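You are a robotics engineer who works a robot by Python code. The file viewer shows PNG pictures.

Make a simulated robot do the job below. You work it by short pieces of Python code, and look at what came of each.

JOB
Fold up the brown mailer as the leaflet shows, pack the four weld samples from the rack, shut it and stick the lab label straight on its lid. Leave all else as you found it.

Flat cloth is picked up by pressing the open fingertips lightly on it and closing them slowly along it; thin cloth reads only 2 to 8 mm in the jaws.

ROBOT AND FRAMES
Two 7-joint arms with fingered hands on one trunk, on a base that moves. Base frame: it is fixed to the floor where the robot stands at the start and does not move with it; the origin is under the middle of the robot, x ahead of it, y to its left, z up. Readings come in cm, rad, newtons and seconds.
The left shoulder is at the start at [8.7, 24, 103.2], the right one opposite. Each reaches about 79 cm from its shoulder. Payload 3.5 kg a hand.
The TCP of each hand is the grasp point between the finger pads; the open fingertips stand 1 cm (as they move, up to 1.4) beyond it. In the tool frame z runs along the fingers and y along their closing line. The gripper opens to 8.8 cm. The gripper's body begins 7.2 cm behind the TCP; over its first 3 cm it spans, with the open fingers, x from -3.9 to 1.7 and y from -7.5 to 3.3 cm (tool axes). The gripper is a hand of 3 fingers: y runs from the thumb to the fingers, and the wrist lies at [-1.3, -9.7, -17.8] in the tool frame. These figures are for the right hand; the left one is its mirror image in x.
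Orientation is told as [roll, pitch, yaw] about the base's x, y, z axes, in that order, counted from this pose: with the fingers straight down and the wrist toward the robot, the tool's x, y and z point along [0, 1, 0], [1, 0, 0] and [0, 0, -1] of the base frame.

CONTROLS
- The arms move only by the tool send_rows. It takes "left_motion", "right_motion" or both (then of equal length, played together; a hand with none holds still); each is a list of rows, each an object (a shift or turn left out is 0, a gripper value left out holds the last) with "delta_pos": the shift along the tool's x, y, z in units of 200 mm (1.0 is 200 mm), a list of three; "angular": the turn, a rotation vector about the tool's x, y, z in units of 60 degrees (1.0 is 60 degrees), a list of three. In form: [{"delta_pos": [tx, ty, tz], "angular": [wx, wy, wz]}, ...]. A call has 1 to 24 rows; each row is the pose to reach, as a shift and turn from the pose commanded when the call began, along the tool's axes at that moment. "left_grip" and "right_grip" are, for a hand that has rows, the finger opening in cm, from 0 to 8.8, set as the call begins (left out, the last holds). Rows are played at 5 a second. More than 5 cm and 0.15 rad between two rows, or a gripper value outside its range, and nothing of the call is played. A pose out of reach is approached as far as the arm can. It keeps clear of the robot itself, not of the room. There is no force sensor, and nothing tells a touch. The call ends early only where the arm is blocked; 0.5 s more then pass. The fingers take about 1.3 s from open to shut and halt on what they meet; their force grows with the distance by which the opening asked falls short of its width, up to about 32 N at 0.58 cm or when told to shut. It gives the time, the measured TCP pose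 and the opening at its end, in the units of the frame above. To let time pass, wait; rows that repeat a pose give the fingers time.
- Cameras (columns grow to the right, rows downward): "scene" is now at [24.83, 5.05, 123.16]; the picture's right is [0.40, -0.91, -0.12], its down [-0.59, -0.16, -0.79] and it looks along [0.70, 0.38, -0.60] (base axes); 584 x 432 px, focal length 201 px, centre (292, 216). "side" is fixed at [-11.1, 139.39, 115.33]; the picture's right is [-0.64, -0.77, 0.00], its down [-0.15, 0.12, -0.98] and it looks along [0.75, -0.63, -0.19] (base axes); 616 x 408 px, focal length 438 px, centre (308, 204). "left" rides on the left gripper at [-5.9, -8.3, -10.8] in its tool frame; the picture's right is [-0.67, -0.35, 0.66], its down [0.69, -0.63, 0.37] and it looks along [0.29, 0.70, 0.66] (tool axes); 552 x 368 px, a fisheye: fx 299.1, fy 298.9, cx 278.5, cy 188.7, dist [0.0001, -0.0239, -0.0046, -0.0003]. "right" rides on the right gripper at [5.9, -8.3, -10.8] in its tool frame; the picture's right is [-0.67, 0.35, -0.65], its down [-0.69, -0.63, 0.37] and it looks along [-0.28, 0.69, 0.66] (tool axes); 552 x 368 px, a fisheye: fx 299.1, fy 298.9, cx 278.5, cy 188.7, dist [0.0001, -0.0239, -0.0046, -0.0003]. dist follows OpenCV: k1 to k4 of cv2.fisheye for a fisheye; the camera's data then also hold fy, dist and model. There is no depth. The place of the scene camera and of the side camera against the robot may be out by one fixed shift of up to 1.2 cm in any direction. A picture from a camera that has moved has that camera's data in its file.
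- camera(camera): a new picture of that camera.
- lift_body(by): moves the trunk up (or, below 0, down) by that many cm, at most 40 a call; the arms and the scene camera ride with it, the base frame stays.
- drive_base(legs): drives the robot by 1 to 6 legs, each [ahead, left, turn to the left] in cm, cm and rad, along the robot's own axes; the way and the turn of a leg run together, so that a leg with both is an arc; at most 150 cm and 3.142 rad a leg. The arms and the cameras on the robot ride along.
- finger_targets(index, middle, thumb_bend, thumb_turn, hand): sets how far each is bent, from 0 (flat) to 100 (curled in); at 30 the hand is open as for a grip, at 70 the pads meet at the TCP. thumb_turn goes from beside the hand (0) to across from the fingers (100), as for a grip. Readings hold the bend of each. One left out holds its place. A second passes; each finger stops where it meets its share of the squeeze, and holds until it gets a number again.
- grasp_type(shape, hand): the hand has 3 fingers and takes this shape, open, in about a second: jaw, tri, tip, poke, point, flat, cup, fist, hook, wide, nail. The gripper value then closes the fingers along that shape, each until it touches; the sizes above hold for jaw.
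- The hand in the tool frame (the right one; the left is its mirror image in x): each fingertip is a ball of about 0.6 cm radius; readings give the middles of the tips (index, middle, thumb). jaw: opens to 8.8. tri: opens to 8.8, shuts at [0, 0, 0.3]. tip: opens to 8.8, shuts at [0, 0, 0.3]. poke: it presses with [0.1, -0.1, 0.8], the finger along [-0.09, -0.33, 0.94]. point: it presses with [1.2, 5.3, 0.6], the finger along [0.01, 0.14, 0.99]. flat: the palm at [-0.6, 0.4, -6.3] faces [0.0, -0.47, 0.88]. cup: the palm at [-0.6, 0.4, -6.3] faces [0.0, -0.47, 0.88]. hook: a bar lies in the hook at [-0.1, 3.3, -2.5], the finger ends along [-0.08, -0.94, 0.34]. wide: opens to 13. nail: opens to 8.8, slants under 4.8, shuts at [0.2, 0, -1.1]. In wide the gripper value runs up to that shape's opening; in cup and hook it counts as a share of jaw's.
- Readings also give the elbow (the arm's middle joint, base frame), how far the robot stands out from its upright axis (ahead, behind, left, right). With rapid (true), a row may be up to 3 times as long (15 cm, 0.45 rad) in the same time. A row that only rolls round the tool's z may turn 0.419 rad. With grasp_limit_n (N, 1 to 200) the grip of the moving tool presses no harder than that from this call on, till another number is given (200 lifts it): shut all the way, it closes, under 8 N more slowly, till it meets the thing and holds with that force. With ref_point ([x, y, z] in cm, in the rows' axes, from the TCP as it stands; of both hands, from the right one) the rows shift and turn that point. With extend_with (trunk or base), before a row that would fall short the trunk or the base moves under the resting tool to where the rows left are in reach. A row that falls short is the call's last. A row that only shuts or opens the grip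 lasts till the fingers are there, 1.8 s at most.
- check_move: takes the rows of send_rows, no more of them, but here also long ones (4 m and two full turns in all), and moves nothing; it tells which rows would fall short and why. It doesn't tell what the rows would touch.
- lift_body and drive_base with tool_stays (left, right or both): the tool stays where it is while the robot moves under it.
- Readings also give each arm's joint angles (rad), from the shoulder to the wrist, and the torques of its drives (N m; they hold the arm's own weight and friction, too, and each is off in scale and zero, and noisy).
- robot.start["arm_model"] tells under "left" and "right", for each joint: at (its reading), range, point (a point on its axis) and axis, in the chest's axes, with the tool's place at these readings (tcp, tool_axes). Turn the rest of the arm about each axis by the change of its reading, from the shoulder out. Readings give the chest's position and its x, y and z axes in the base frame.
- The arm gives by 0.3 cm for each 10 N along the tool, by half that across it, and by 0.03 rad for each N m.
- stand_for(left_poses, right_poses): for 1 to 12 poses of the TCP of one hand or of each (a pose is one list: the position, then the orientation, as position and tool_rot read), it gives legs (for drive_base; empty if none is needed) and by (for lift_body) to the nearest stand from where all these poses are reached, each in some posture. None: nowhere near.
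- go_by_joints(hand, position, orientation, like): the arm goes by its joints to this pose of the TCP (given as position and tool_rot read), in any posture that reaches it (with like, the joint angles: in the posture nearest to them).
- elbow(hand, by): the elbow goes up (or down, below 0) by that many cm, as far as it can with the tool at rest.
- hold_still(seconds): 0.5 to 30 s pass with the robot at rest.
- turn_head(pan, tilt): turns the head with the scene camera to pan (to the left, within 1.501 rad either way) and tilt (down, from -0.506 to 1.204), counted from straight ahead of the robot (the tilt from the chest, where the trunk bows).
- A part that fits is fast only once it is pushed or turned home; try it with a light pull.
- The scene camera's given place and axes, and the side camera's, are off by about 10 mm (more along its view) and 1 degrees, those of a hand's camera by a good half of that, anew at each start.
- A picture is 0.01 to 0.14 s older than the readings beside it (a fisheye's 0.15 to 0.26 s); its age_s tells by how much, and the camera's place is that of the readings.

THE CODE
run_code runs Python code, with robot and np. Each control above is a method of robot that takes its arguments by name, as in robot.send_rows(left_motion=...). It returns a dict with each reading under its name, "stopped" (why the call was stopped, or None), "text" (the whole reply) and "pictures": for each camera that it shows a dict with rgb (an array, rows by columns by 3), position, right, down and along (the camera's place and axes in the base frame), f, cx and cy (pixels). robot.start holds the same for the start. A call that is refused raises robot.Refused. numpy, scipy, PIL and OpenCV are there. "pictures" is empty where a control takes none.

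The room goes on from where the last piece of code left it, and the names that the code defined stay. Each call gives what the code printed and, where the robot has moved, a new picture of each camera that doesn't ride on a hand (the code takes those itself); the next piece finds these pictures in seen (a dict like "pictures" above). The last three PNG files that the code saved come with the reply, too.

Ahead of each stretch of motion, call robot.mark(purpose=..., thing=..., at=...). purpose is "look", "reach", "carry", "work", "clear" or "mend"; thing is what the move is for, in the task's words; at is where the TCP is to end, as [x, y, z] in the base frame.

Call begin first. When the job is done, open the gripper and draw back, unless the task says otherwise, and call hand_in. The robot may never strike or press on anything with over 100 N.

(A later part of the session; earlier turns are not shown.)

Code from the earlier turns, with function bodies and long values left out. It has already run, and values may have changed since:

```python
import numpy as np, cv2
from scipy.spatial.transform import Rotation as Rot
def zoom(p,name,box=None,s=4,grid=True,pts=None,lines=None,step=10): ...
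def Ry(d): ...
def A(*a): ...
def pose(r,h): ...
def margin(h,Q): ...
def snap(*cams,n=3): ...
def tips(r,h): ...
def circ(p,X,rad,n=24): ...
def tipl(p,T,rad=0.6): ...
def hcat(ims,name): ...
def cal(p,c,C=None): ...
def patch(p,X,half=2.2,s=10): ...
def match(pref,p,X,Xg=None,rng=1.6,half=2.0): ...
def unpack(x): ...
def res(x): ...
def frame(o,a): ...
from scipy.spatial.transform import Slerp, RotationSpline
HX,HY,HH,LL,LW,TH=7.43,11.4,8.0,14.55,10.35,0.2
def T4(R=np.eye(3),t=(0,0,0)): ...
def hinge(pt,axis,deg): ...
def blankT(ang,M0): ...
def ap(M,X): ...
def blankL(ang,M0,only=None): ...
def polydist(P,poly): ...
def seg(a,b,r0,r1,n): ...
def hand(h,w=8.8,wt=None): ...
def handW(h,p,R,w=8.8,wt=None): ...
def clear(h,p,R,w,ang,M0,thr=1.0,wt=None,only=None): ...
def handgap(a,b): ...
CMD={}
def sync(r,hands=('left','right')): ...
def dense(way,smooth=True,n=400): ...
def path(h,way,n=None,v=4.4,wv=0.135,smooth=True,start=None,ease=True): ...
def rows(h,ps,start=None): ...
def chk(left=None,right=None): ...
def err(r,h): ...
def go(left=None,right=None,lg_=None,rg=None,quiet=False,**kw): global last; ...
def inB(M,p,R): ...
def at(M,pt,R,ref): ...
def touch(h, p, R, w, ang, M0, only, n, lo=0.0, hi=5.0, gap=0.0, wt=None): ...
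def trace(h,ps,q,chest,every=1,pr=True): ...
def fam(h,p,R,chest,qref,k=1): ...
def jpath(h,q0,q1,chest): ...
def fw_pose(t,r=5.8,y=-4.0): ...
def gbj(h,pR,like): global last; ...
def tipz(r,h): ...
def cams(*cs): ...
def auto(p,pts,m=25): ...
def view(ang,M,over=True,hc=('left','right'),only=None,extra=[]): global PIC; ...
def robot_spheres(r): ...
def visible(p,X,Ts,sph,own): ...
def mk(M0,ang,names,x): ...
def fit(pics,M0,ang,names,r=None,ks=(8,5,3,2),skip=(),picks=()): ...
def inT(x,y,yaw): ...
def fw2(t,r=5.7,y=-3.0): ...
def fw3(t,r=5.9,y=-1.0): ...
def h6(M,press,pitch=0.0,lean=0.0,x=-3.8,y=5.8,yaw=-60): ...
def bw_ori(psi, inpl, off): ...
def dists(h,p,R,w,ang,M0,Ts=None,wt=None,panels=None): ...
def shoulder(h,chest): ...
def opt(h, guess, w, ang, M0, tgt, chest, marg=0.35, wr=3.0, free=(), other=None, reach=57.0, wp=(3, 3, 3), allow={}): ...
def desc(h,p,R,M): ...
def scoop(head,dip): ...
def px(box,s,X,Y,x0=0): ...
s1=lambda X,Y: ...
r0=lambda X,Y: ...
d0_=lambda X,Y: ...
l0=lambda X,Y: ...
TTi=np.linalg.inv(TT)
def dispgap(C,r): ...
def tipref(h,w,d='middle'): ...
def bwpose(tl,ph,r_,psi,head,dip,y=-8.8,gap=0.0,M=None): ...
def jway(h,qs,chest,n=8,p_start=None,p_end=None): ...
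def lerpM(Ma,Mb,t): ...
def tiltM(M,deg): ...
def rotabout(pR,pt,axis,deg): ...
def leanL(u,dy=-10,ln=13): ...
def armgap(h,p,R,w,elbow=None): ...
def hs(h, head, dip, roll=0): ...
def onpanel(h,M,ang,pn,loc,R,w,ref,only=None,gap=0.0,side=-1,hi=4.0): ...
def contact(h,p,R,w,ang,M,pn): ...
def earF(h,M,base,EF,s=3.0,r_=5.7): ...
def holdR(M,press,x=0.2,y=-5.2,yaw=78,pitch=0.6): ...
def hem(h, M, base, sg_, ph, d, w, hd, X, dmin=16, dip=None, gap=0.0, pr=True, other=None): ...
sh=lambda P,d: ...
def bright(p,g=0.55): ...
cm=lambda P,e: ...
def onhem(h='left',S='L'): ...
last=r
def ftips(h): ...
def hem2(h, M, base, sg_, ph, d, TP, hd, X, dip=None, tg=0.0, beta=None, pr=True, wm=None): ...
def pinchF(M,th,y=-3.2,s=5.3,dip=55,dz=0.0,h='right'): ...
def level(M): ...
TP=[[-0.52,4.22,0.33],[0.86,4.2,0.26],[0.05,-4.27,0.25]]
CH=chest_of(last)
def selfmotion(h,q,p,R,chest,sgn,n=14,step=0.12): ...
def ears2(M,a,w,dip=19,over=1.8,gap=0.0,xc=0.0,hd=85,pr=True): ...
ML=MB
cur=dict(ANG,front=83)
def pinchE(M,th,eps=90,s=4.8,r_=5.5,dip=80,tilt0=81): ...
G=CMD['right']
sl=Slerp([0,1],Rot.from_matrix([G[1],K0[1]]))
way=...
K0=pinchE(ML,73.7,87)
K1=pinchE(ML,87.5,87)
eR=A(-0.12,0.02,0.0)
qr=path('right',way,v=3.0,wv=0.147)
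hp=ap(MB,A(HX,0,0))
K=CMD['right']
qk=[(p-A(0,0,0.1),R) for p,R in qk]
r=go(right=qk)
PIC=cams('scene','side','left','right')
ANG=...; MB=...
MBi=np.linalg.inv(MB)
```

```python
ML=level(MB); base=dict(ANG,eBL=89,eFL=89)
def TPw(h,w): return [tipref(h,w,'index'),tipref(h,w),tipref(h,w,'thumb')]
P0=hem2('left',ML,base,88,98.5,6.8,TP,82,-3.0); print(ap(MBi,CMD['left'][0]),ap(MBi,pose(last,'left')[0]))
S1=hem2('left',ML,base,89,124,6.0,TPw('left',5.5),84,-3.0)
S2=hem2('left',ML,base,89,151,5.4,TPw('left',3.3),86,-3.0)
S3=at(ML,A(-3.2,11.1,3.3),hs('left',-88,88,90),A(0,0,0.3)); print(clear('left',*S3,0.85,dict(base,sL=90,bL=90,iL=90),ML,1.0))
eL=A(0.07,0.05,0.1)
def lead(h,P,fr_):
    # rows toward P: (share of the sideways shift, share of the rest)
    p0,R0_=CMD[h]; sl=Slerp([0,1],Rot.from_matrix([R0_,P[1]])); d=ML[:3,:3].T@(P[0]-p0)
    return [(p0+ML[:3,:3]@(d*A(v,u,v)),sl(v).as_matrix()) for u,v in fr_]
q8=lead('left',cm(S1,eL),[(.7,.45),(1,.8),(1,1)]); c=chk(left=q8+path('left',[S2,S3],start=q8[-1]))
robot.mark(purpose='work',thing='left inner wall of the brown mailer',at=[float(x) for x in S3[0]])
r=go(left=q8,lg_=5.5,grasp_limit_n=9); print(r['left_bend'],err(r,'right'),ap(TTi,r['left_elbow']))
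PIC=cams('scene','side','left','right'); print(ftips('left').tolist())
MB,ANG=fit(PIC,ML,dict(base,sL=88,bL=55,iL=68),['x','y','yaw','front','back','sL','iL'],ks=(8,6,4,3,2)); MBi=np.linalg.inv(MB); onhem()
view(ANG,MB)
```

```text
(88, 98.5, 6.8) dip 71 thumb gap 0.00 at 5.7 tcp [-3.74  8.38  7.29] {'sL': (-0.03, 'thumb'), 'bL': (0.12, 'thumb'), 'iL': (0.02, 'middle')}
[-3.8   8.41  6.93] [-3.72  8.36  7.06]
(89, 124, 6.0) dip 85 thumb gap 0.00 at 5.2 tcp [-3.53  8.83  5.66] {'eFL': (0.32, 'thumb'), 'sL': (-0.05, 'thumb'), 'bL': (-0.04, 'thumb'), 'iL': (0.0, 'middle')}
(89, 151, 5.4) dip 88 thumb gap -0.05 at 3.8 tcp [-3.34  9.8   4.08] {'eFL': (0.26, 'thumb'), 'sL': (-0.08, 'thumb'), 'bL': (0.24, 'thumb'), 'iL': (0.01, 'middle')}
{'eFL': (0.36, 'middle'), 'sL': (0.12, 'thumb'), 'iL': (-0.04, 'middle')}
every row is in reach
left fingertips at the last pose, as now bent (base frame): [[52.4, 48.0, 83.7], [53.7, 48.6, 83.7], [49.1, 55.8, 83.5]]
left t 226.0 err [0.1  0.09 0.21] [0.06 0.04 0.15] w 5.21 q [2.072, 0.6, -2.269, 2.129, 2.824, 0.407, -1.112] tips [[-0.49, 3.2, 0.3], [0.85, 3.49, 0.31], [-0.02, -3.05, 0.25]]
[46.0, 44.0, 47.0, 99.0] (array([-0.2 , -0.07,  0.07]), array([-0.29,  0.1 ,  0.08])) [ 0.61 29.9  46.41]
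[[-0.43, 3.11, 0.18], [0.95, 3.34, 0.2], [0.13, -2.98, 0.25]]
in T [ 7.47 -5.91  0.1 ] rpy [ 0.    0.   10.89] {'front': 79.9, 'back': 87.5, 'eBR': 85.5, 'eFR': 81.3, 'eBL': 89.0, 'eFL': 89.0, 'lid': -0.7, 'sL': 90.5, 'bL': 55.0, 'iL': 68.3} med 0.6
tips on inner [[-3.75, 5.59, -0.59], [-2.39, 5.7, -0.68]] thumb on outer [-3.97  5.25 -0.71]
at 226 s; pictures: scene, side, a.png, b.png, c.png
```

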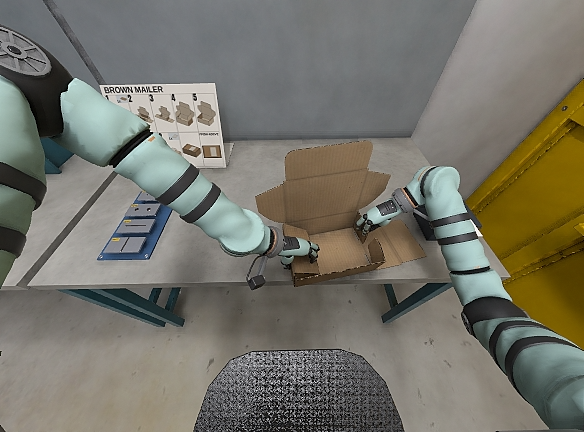

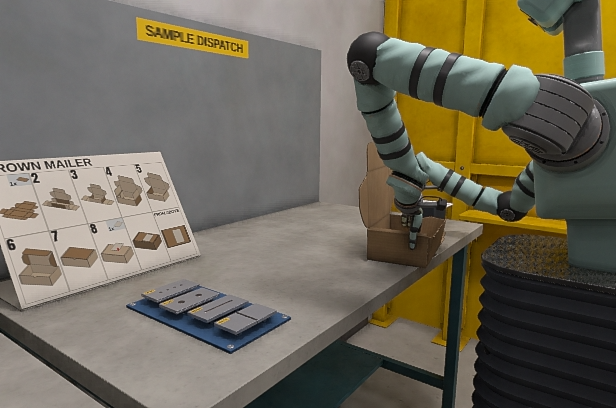

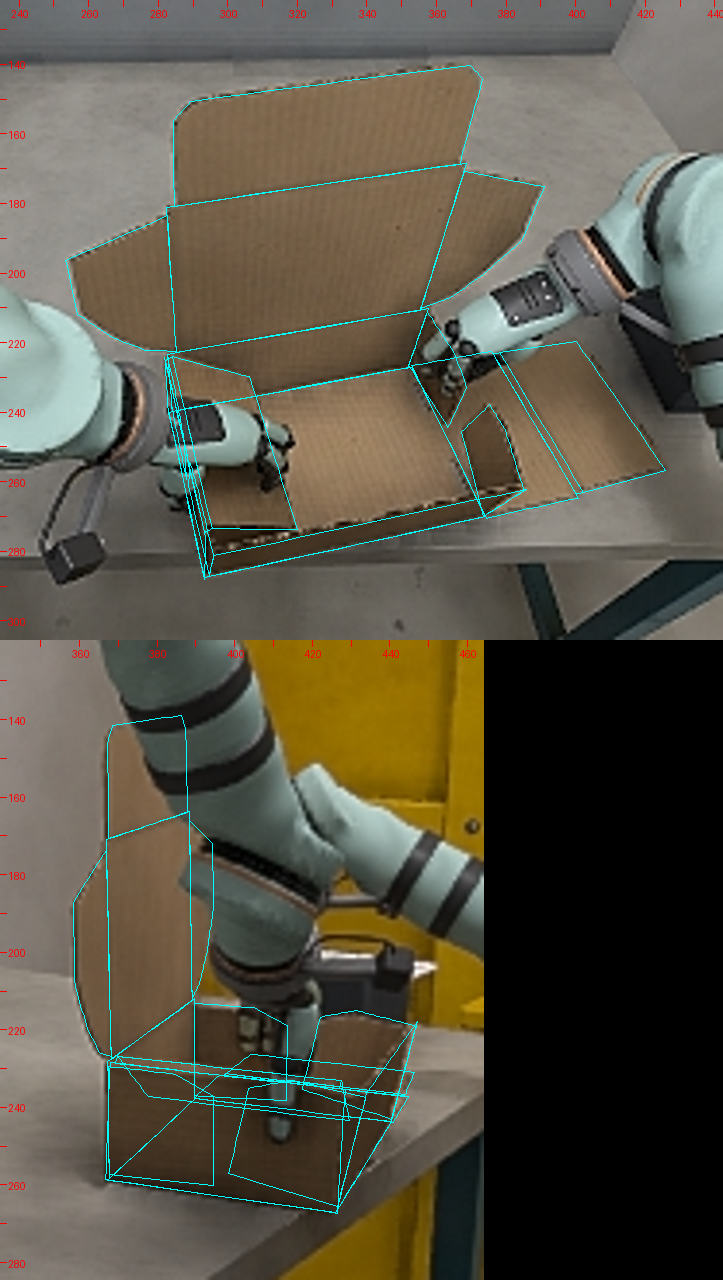

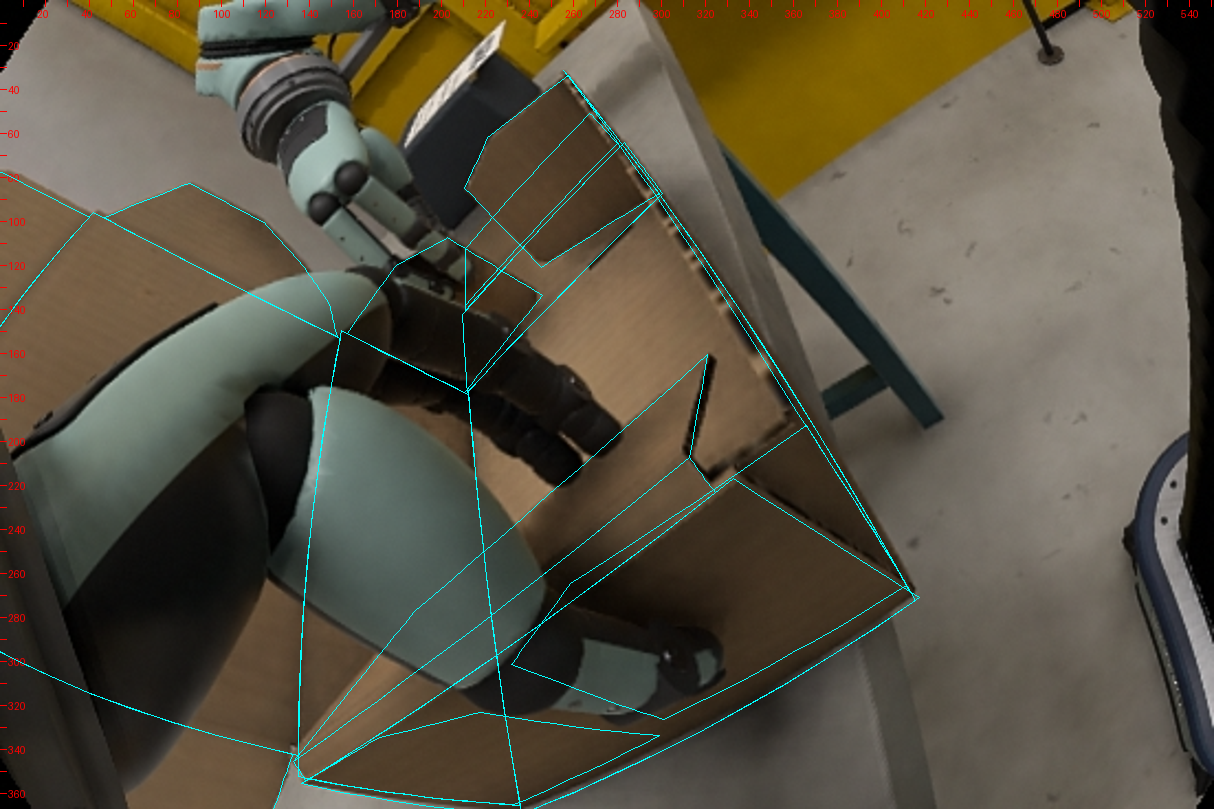

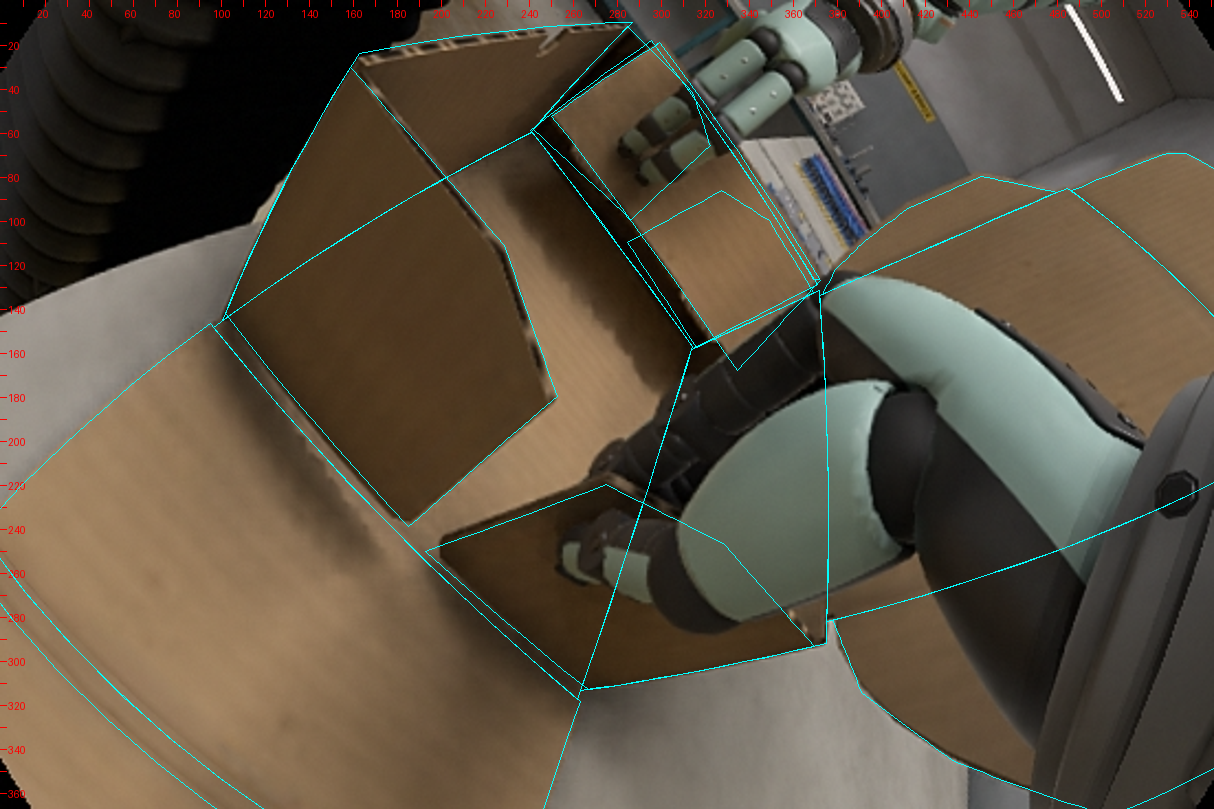

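```python
ML=level(MB); base=dict(ANG,eBL=89,eFL=89)
S2=hem2('left',ML,base,89,151,5.3,TPw('left',3.3),84,-3.0,dip=86)
S3=at(ML,A(-3.2,11.1,3.3),hs('left',-85,86,90),A(0,0,0.3))
eL=A(0.1,0.08,0.18)
q8=lead('left',cm(S2,eL),[(.7,.5),(1,.85),(1,1)]); c=chk(left=q8+path('left',[S3],start=q8[-1]))
if 'every row is in reach' in c['text']:
    r=go(left=q8,lg_=3.3,grasp_limit_n=12); print(r['left_bend'],err(r,'right'),ap(TTi,r['left_elbow']))
    PIC=cams('scene','side','left','right'); print(ftips('left').tolist())
    MB,ANG=fit(PIC,ML,dict(base,sL=88,bL=62,iL=88),['x','y','yaw','front','back','sL','iL'],ks=(8,6,4,3,2)); MBi=np.linalg.inv(MB); onhem()
    view(ANG,MB)
```

```text
(89, 151, 5.3) dip 86 thumb gap -0.05 at 3.7 tcp [-3.42  9.83  4.1 ] {'eFL': (0.27, 'thumb'), 'sL': (-0.07, 'thumb'), 'bL': (0.38, 'thumb'), 'iL': (0.0, 'middle')}
every row is in reach
left fingertips at the last pose, as now bent (base frame): [[52.3, 48.9, 83.7], [53.6, 49.4, 83.8], [49.7, 54.5, 83.3]]
left t 227.4 err [ 0.05 -0.02  0.11] [ 0.19 -0.35  0.11] w 3.41 q [2.054, 0.548, -2.33, 2.093, 2.688, 0.433, -0.988] tips [[-0.57, 2.2, 0.28], [0.87, 2.32, 0.23], [0.12, -1.9, 0.2]]
[56.0, 54.0, 56.0, 100.0] (array([-0.24, -0.12,  0.  ]), array([-0.19,  0.15, -0.03])) [ 1.02 28.49 45.93]
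[[-0.41, 2.16, 0.22], [0.96, 2.39, 0.24], [0.22, -1.88, 0.14]]
in T [ 7.48 -6.1   0.1 ] rpy [ 0.    0.   10.67] {'front': 81.2, 'back': 87.0, 'eBR': 85.5, 'eFR': 81.3, 'eBL': 89.0, 'eFL': 89.0, 'lid': -0.7, 'sL': 88.8, 'bL': 62.0, 'iL': 86.8} med 0.56
tips on inner [[-3.84, 5.51, -0.45], [-2.4, 5.43, -0.45]] thumb on outer [-3.61  3.71 -0.34]
at 228 s; pictures: scene, side, a.png, b.png, c.png
```

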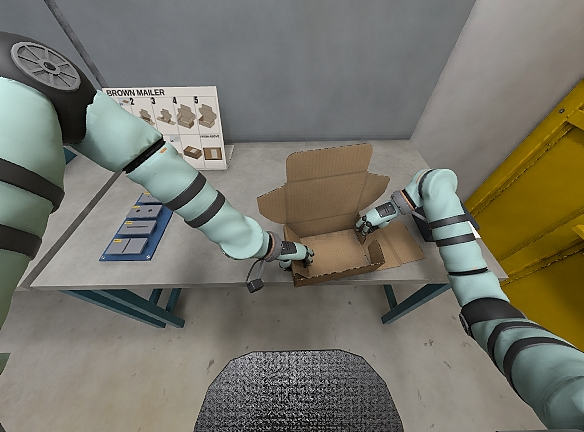

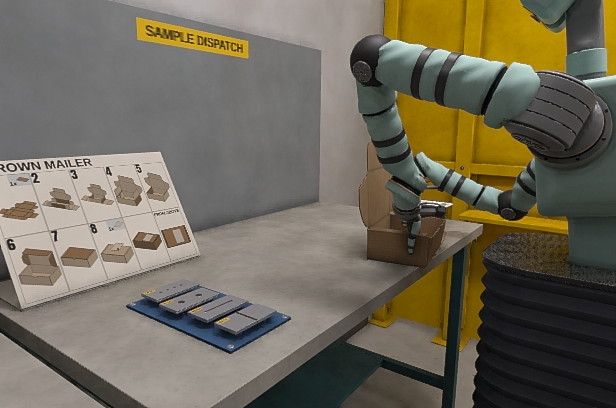

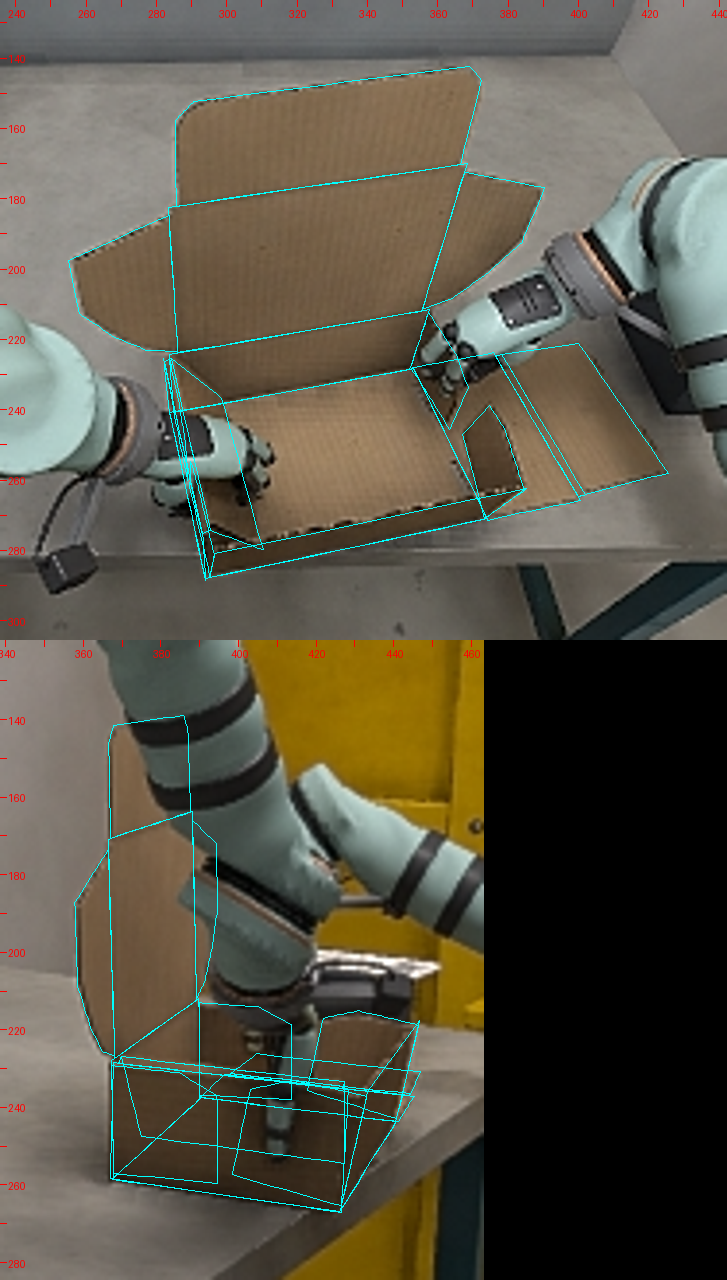

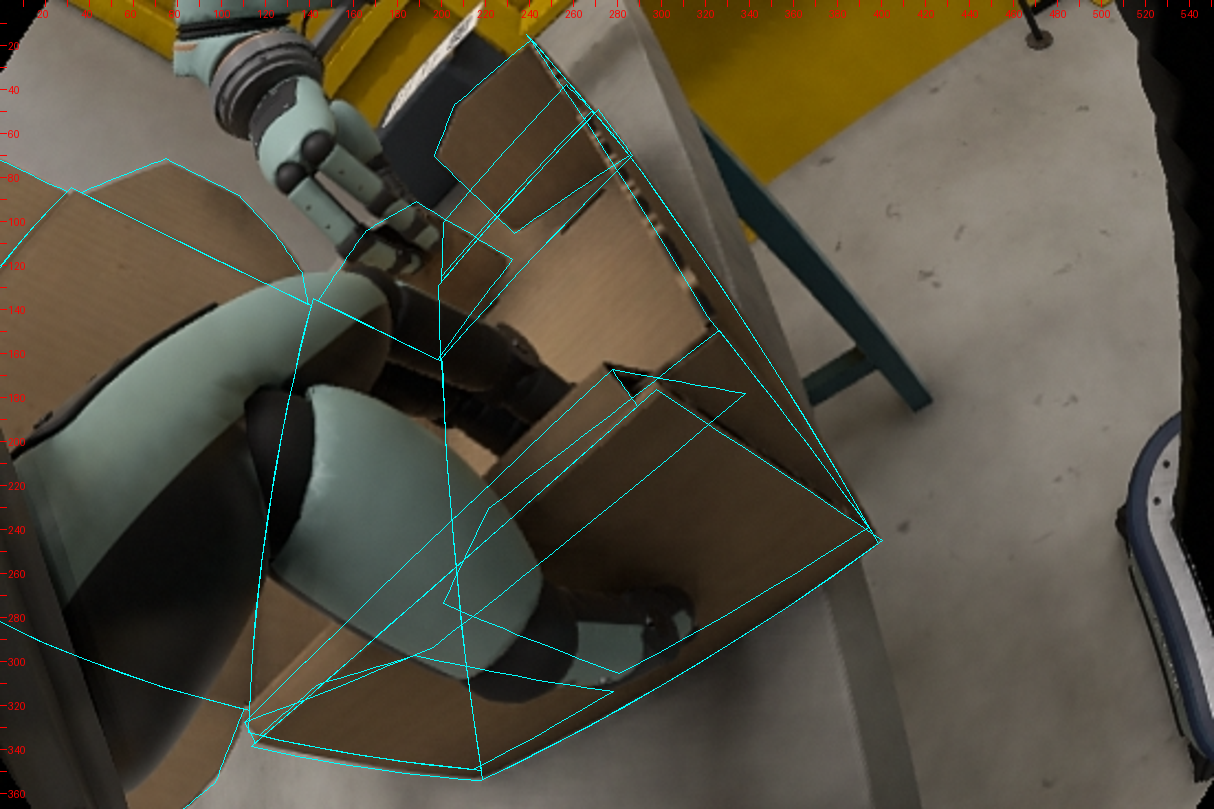

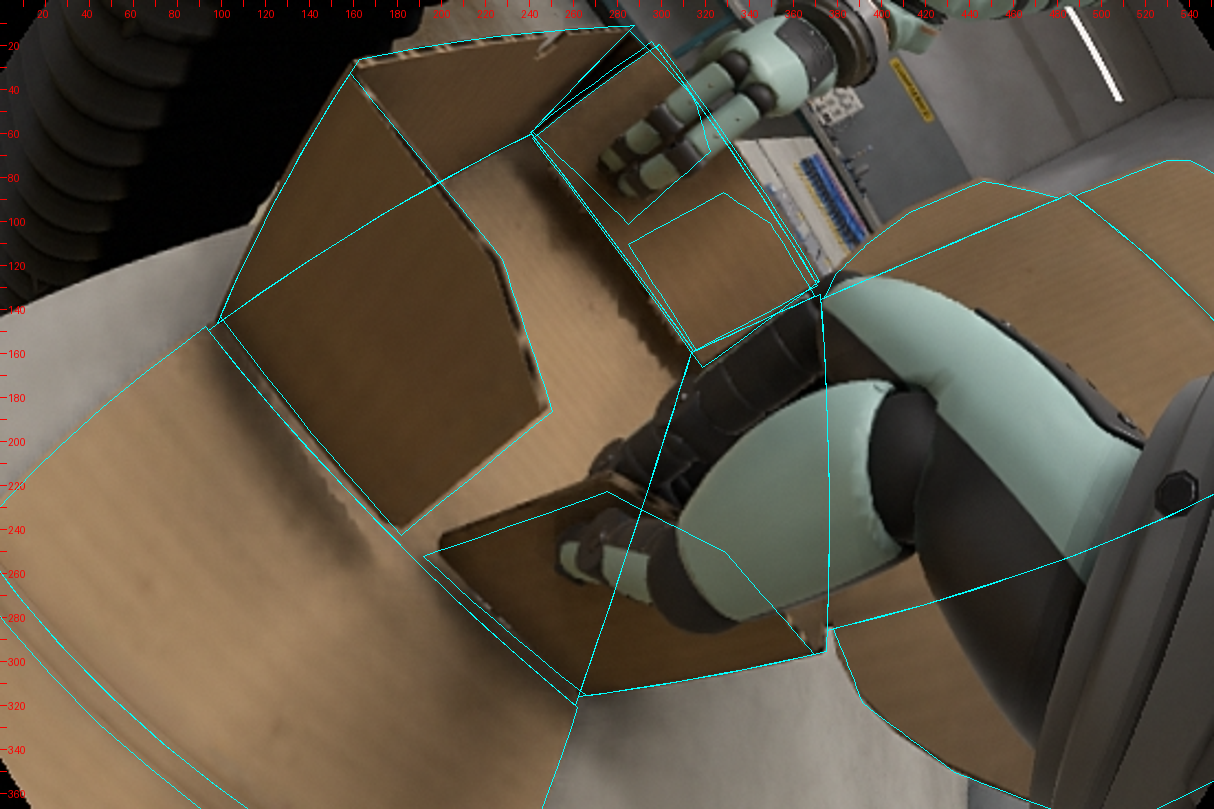

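```python
import inspect
import os
view(ANG,MB,over=False)
print(last['text'])
onhem('left','L')
```

```text
clock: 227.4
left_position: [51.41, 50.46, 84.18]
left_tool_rot: [0.007, -0.07, -1.039]
left_gripper_width: 3.41
left_shape: jaw
left_bend: [56.0, 54.0, 56.0, 100.0]
left_fingertips: [[-0.57, 2.2, 0.28], [0.87, 2.32, 0.23], [0.12, -1.9, 0.2]]
left_joint angles: [2.054, 0.548, -2.33, 2.093, 2.688, 0.433, -0.988]
left_joint torques: [8.54, 1.8, 1.39, 0.89, 0.02, -0.32, 0.18]
left_elbow: [44.33, 74.96, 125.98]
right_position: [65.03, 33.74, 85.41]
right_tool_rot: [-0.106, -0.173, 2.021]
right_gripper_width: 0.03
right_shape: jaw
right_bend: [71.0, 71.0, 67.0, 100.0]
right_fingertips: [[0.41, 0.13, 0.29], [-0.98, 0.07, 0.26], [-0.02, -0.8, 0.15]]
right_joint angles: [0.572, 0.497, -0.003, 1.602, 2.182, -2.246, -0.524]
right_joint torques: [10.91, 4.43, 2.47, 3.9, 0.67, 0.26, -0.07]
right_elbow: [44.49, 12.51, 91.94]
left joints allow a turn about the tool's z of: [4.538, -0.524]
trunk travel left (down, up): [-22.3, 23.2]
robot x, y, heading: [15.07, 42.22, 0.236]
stands out: [54.2, 25.9, 31.4, 43.2]
chest position: [16.43, 42.86, 115.02]
chest axes: [[0.9626, 0.2314, -0.141], [-0.2337, 0.9723, 0.0007], [0.1373, 0.0323, 0.99]]
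head pan, tilt: [0.0, 0.749]
tips on inner [[-3.84, 5.51, -0.45], [-2.4, 5.43, -0.45]] thumb on outer [-3.61  3.71 -0.34]
at 228 s; pictures: a.png, b.png, c.png
```

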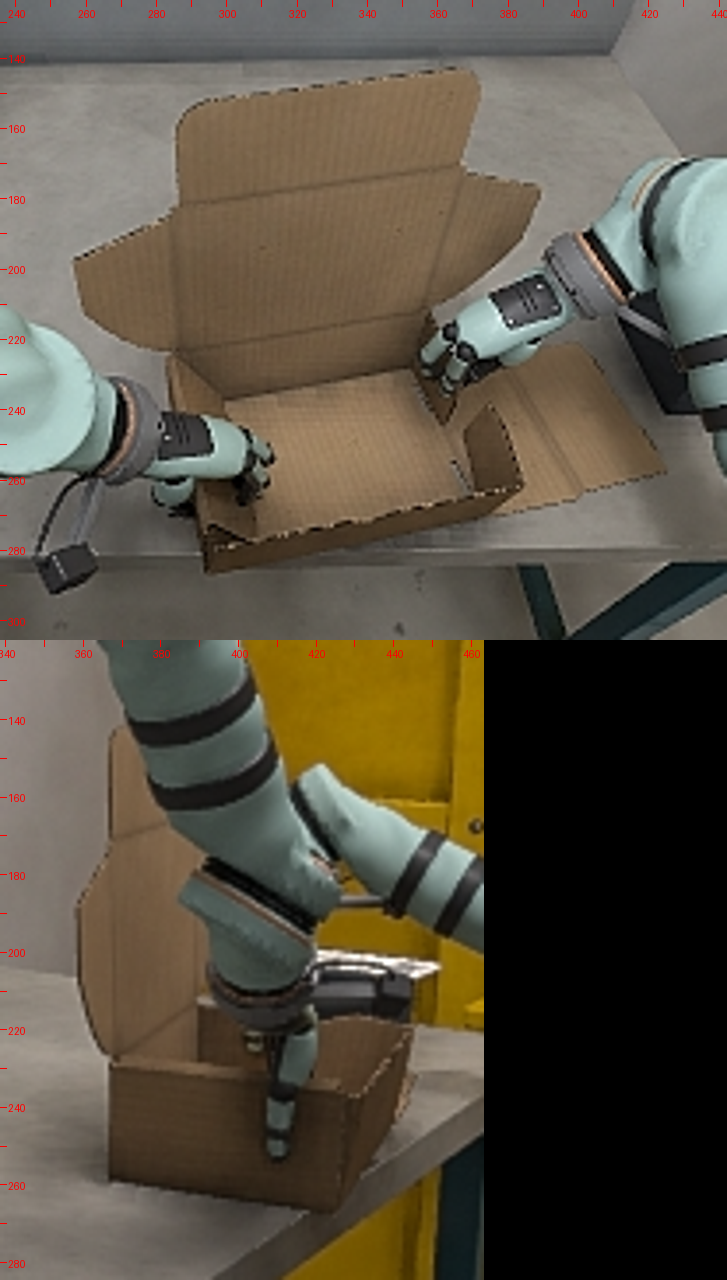

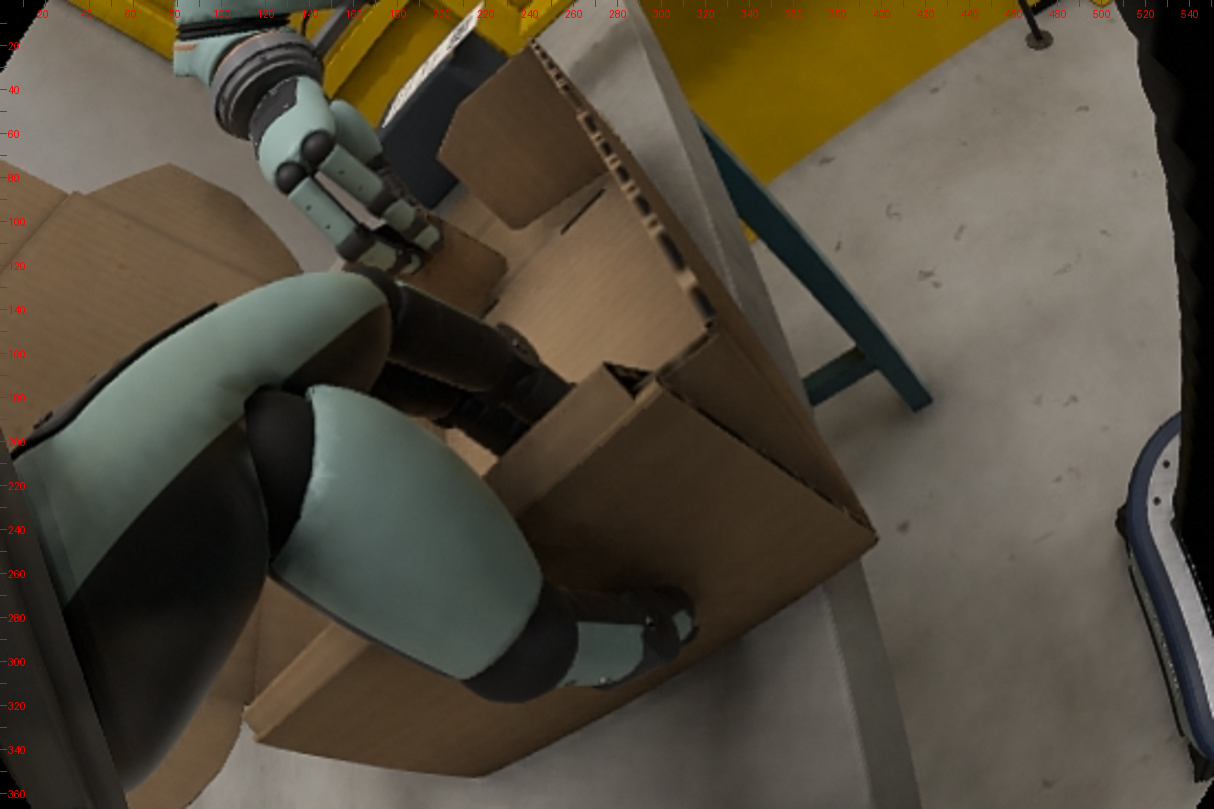

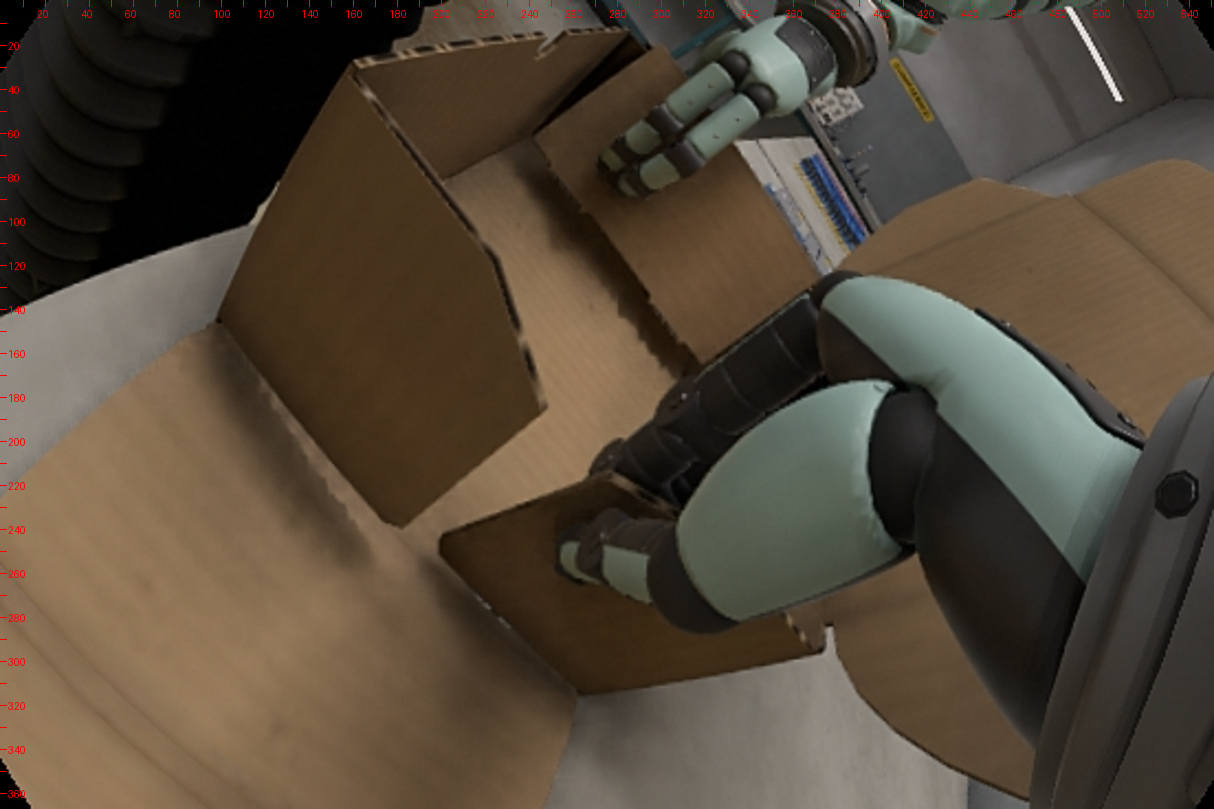

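```python
ML=level(MB); eL=err(last,'left')[0]; print(eL)
S3=at(ML,A(-3.2,11.1,3.3),hs('left',-85,86,90),A(0,0,0.3))
print(ap(np.linalg.inv(ML),CMD['left'][0]),ap(np.linalg.inv(ML),S3[0]))
L=lead('left',cm(S3,eL),[(.35,.25),(.7,.5),(1,.85),(1,1)])
print([ap(np.linalg.inv(ML),p).round(2) for p,R in L])
chk(left=L)
a=dict(ANG,bL=90,iL=90,sL=90)
print(clear('left',*S3,0.8,a,MB,1.5))
```

```text
[ 0.05 -0.02  0.11]
[-3.56  9.98  3.92] [-3.2  11.12  3.6 ]
[array([-3.48, 10.39,  3.81]), array([-3.4 , 10.81,  3.71]), array([-3.29, 11.16,  3.55]), array([-3.24, 11.16,  3.49])]
every row is in reach
left fingertips at the last pose, as now bent (base frame): [[51.9, 49.6, 83.6], [53.2, 50.1, 83.6], [50.4, 53.4, 83.4]]
{'eFL': (0.29, 'middle'), 'sL': (0.09, 'thumb'), 'bL': (0.97, 'index'), 'iL': (-0.11, 'middle')}
at 228 s; pictures: scene, side
```

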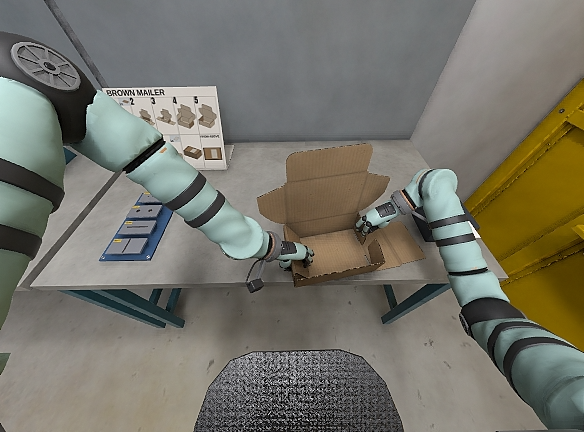

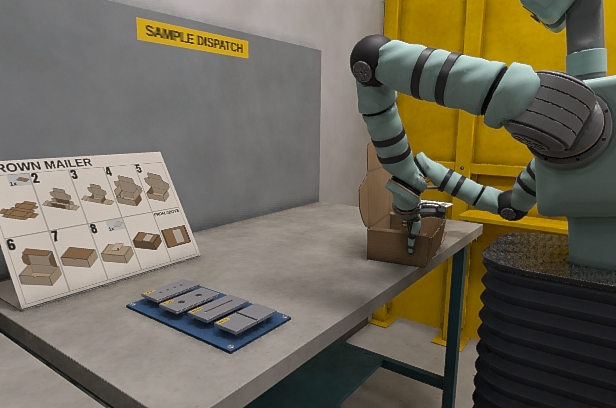

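```python
L=lead('left',cm(S3,eL),[(.7,.5),(1,.85),(1,1)])
robot.mark(purpose='work',thing='left inner wall of the brown mailer',at=[float(x) for x in S3[0]])
r=go(left=L,lg_=0.0,grasp_limit_n=18)
print(r['text'])
view(ANG,MB,over=False)
```

```text
left t 228.5 err [ 0.08 -0.35  0.59] [-0.21 -0.12 -0.13] w 2.99 q [2.028, 0.595, -2.327, 2.093, 2.642, 0.389, -0.99] tips [[-0.57, 2.2, 0.28], [0.89, 2.4, 0.32], [-0.03, -1.66, 0.16]]
clock: 228.5
left_position: [51.24, 51.35, 84.23]
left_tool_rot: [0.0, -0.074, -1.064]
left_gripper_width: 2.99
left_shape: jaw
left_bend: [56.0, 54.0, 59.0, 100.0]
left_fingertips: [[-0.57, 2.2, 0.28], [0.89, 2.4, 0.32], [-0.03, -1.66, 0.16]]
left_joint angles: [2.028, 0.595, -2.327, 2.093, 2.642, 0.389, -0.99]
left_joint torques: [6.71, 2.19, -3.06, -1.37, 0.54, -0.43, -0.11]
left_elbow: [44.18, 76.78, 125.83]
right_position: [65.02, 33.7, 85.45]
right_tool_rot: [-0.108, -0.173, 2.025]
right_gripper_width: 0.03
right_shape: jaw
right_bend: [71.0, 71.0, 67.0, 100.0]
right_fingertips: [[0.41, 0.13, 0.29], [-1.01, 0.14, 0.32], [-0.02, -0.8, 0.15]]
right_joint angles: [0.574, 0.499, -0.005, 1.602, 2.183, -2.246, -0.524]
right_joint torques: [10.66, 4.33, 3.01, 2.98, 0.13, -0.01, -0.14]
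right_elbow: [44.66, 12.19, 91.66]
left joints allow a turn about the tool's z of: [4.538, -0.524]
trunk travel left (down, up): [-22.3, 23.2]
robot x, y, heading: [15.06, 42.22, 0.236]
stands out: [54.2, 25.9, 32.8, 43.2]
chest position: [16.28, 42.77, 114.86]
chest axes: [[0.9626, 0.2314, -0.1408], [-0.2335, 0.9724, 0.0014], [0.1372, 0.0315, 0.99]]
head pan, tilt: [0.0, 0.75]
at 229 s; pictures: scene, side, a.png, b.png, c.png
```

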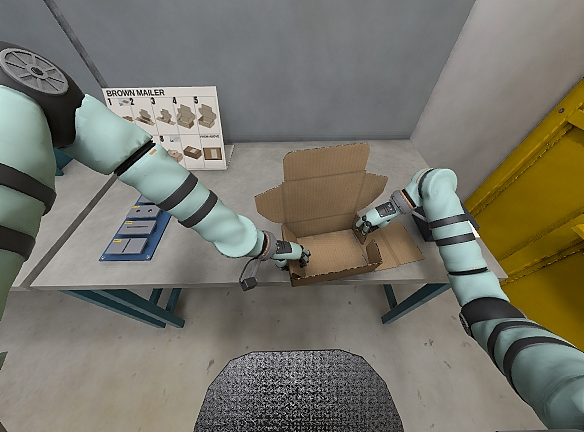

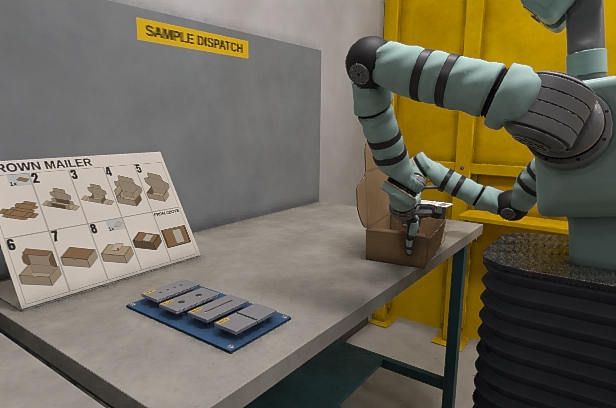

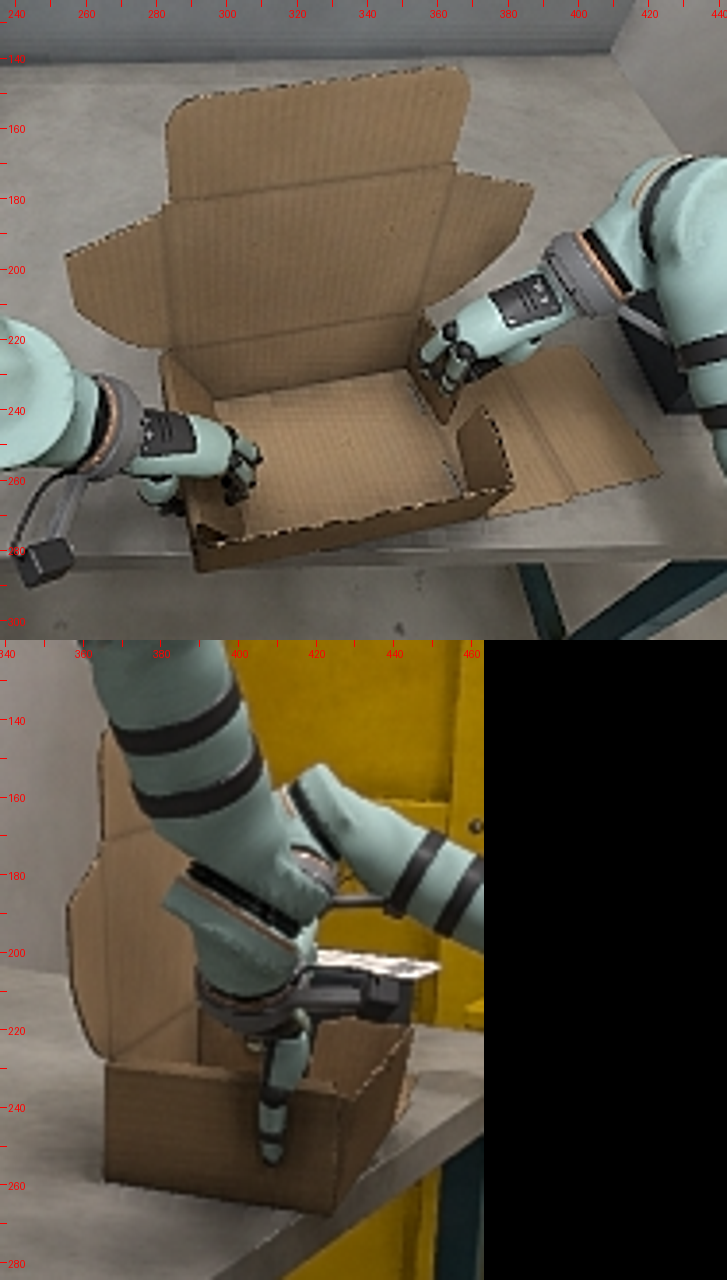

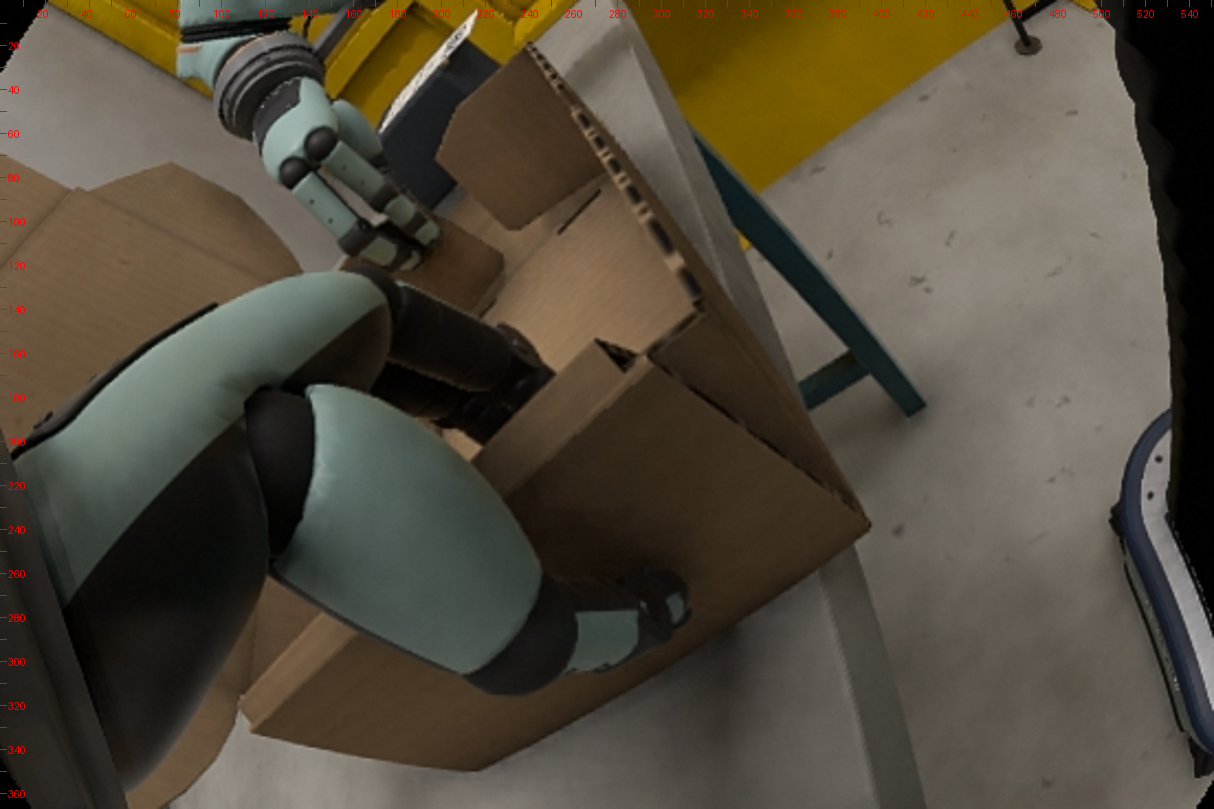

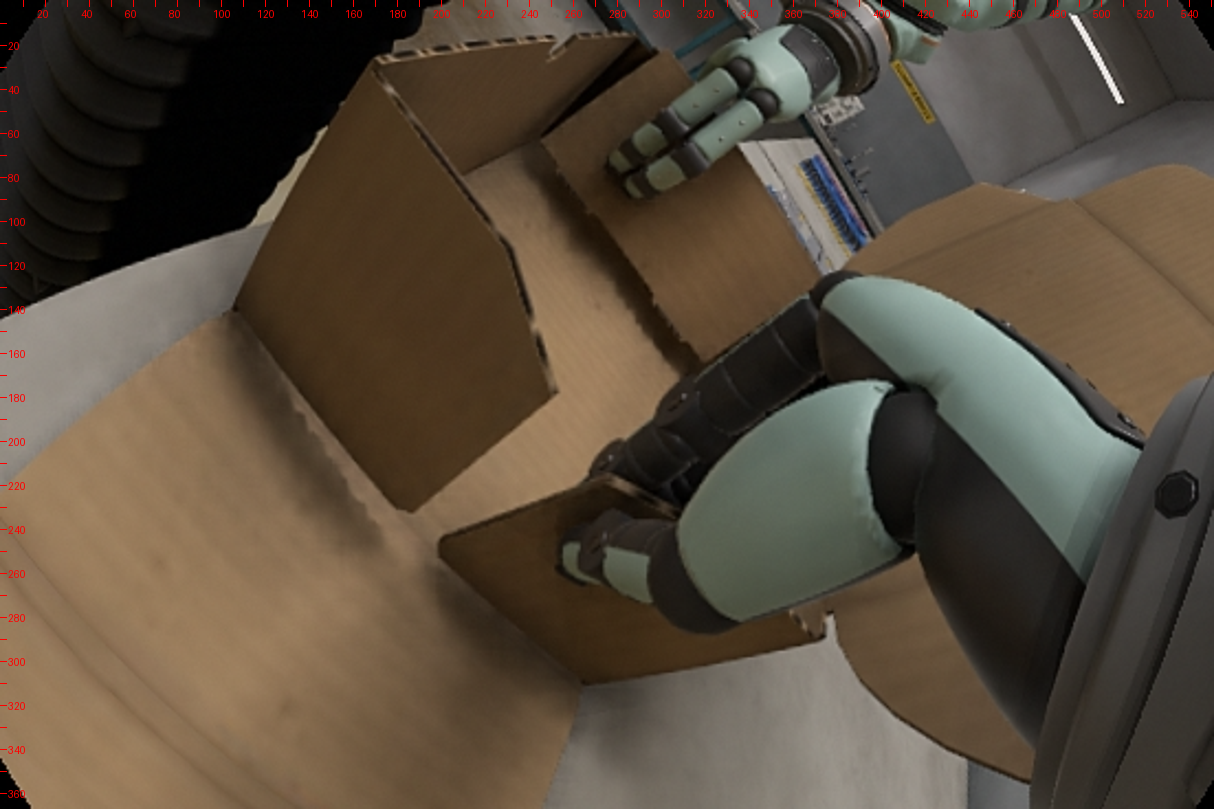

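```python
MB,ANG=fit(PIC,MB,ANG,['x','y','yaw','front','back','eBR','eFR','sL','bL','iL','lid'],ks=(6,4,3,2))
ML=level(MB)
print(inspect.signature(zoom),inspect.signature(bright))
onhem()
zoom(bright(PIC['left']),'a.png',(230,120,350,220),11)
zoom(bright(PIC['right']),'b.png',(230,0,350,100),11)
zoom(bright(PIC['left']),'c.png',(200,100,420,260),6,lines=blankL(ANG,MB))
```

```text
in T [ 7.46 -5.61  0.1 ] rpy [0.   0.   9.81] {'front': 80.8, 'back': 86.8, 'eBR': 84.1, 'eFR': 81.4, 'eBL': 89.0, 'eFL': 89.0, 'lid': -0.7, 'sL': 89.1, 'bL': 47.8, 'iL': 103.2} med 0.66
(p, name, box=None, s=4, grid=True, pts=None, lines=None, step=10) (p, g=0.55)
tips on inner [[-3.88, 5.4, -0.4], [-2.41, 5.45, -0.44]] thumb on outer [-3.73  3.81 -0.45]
at 229 s; pictures: a.png, b.png, c.png
```

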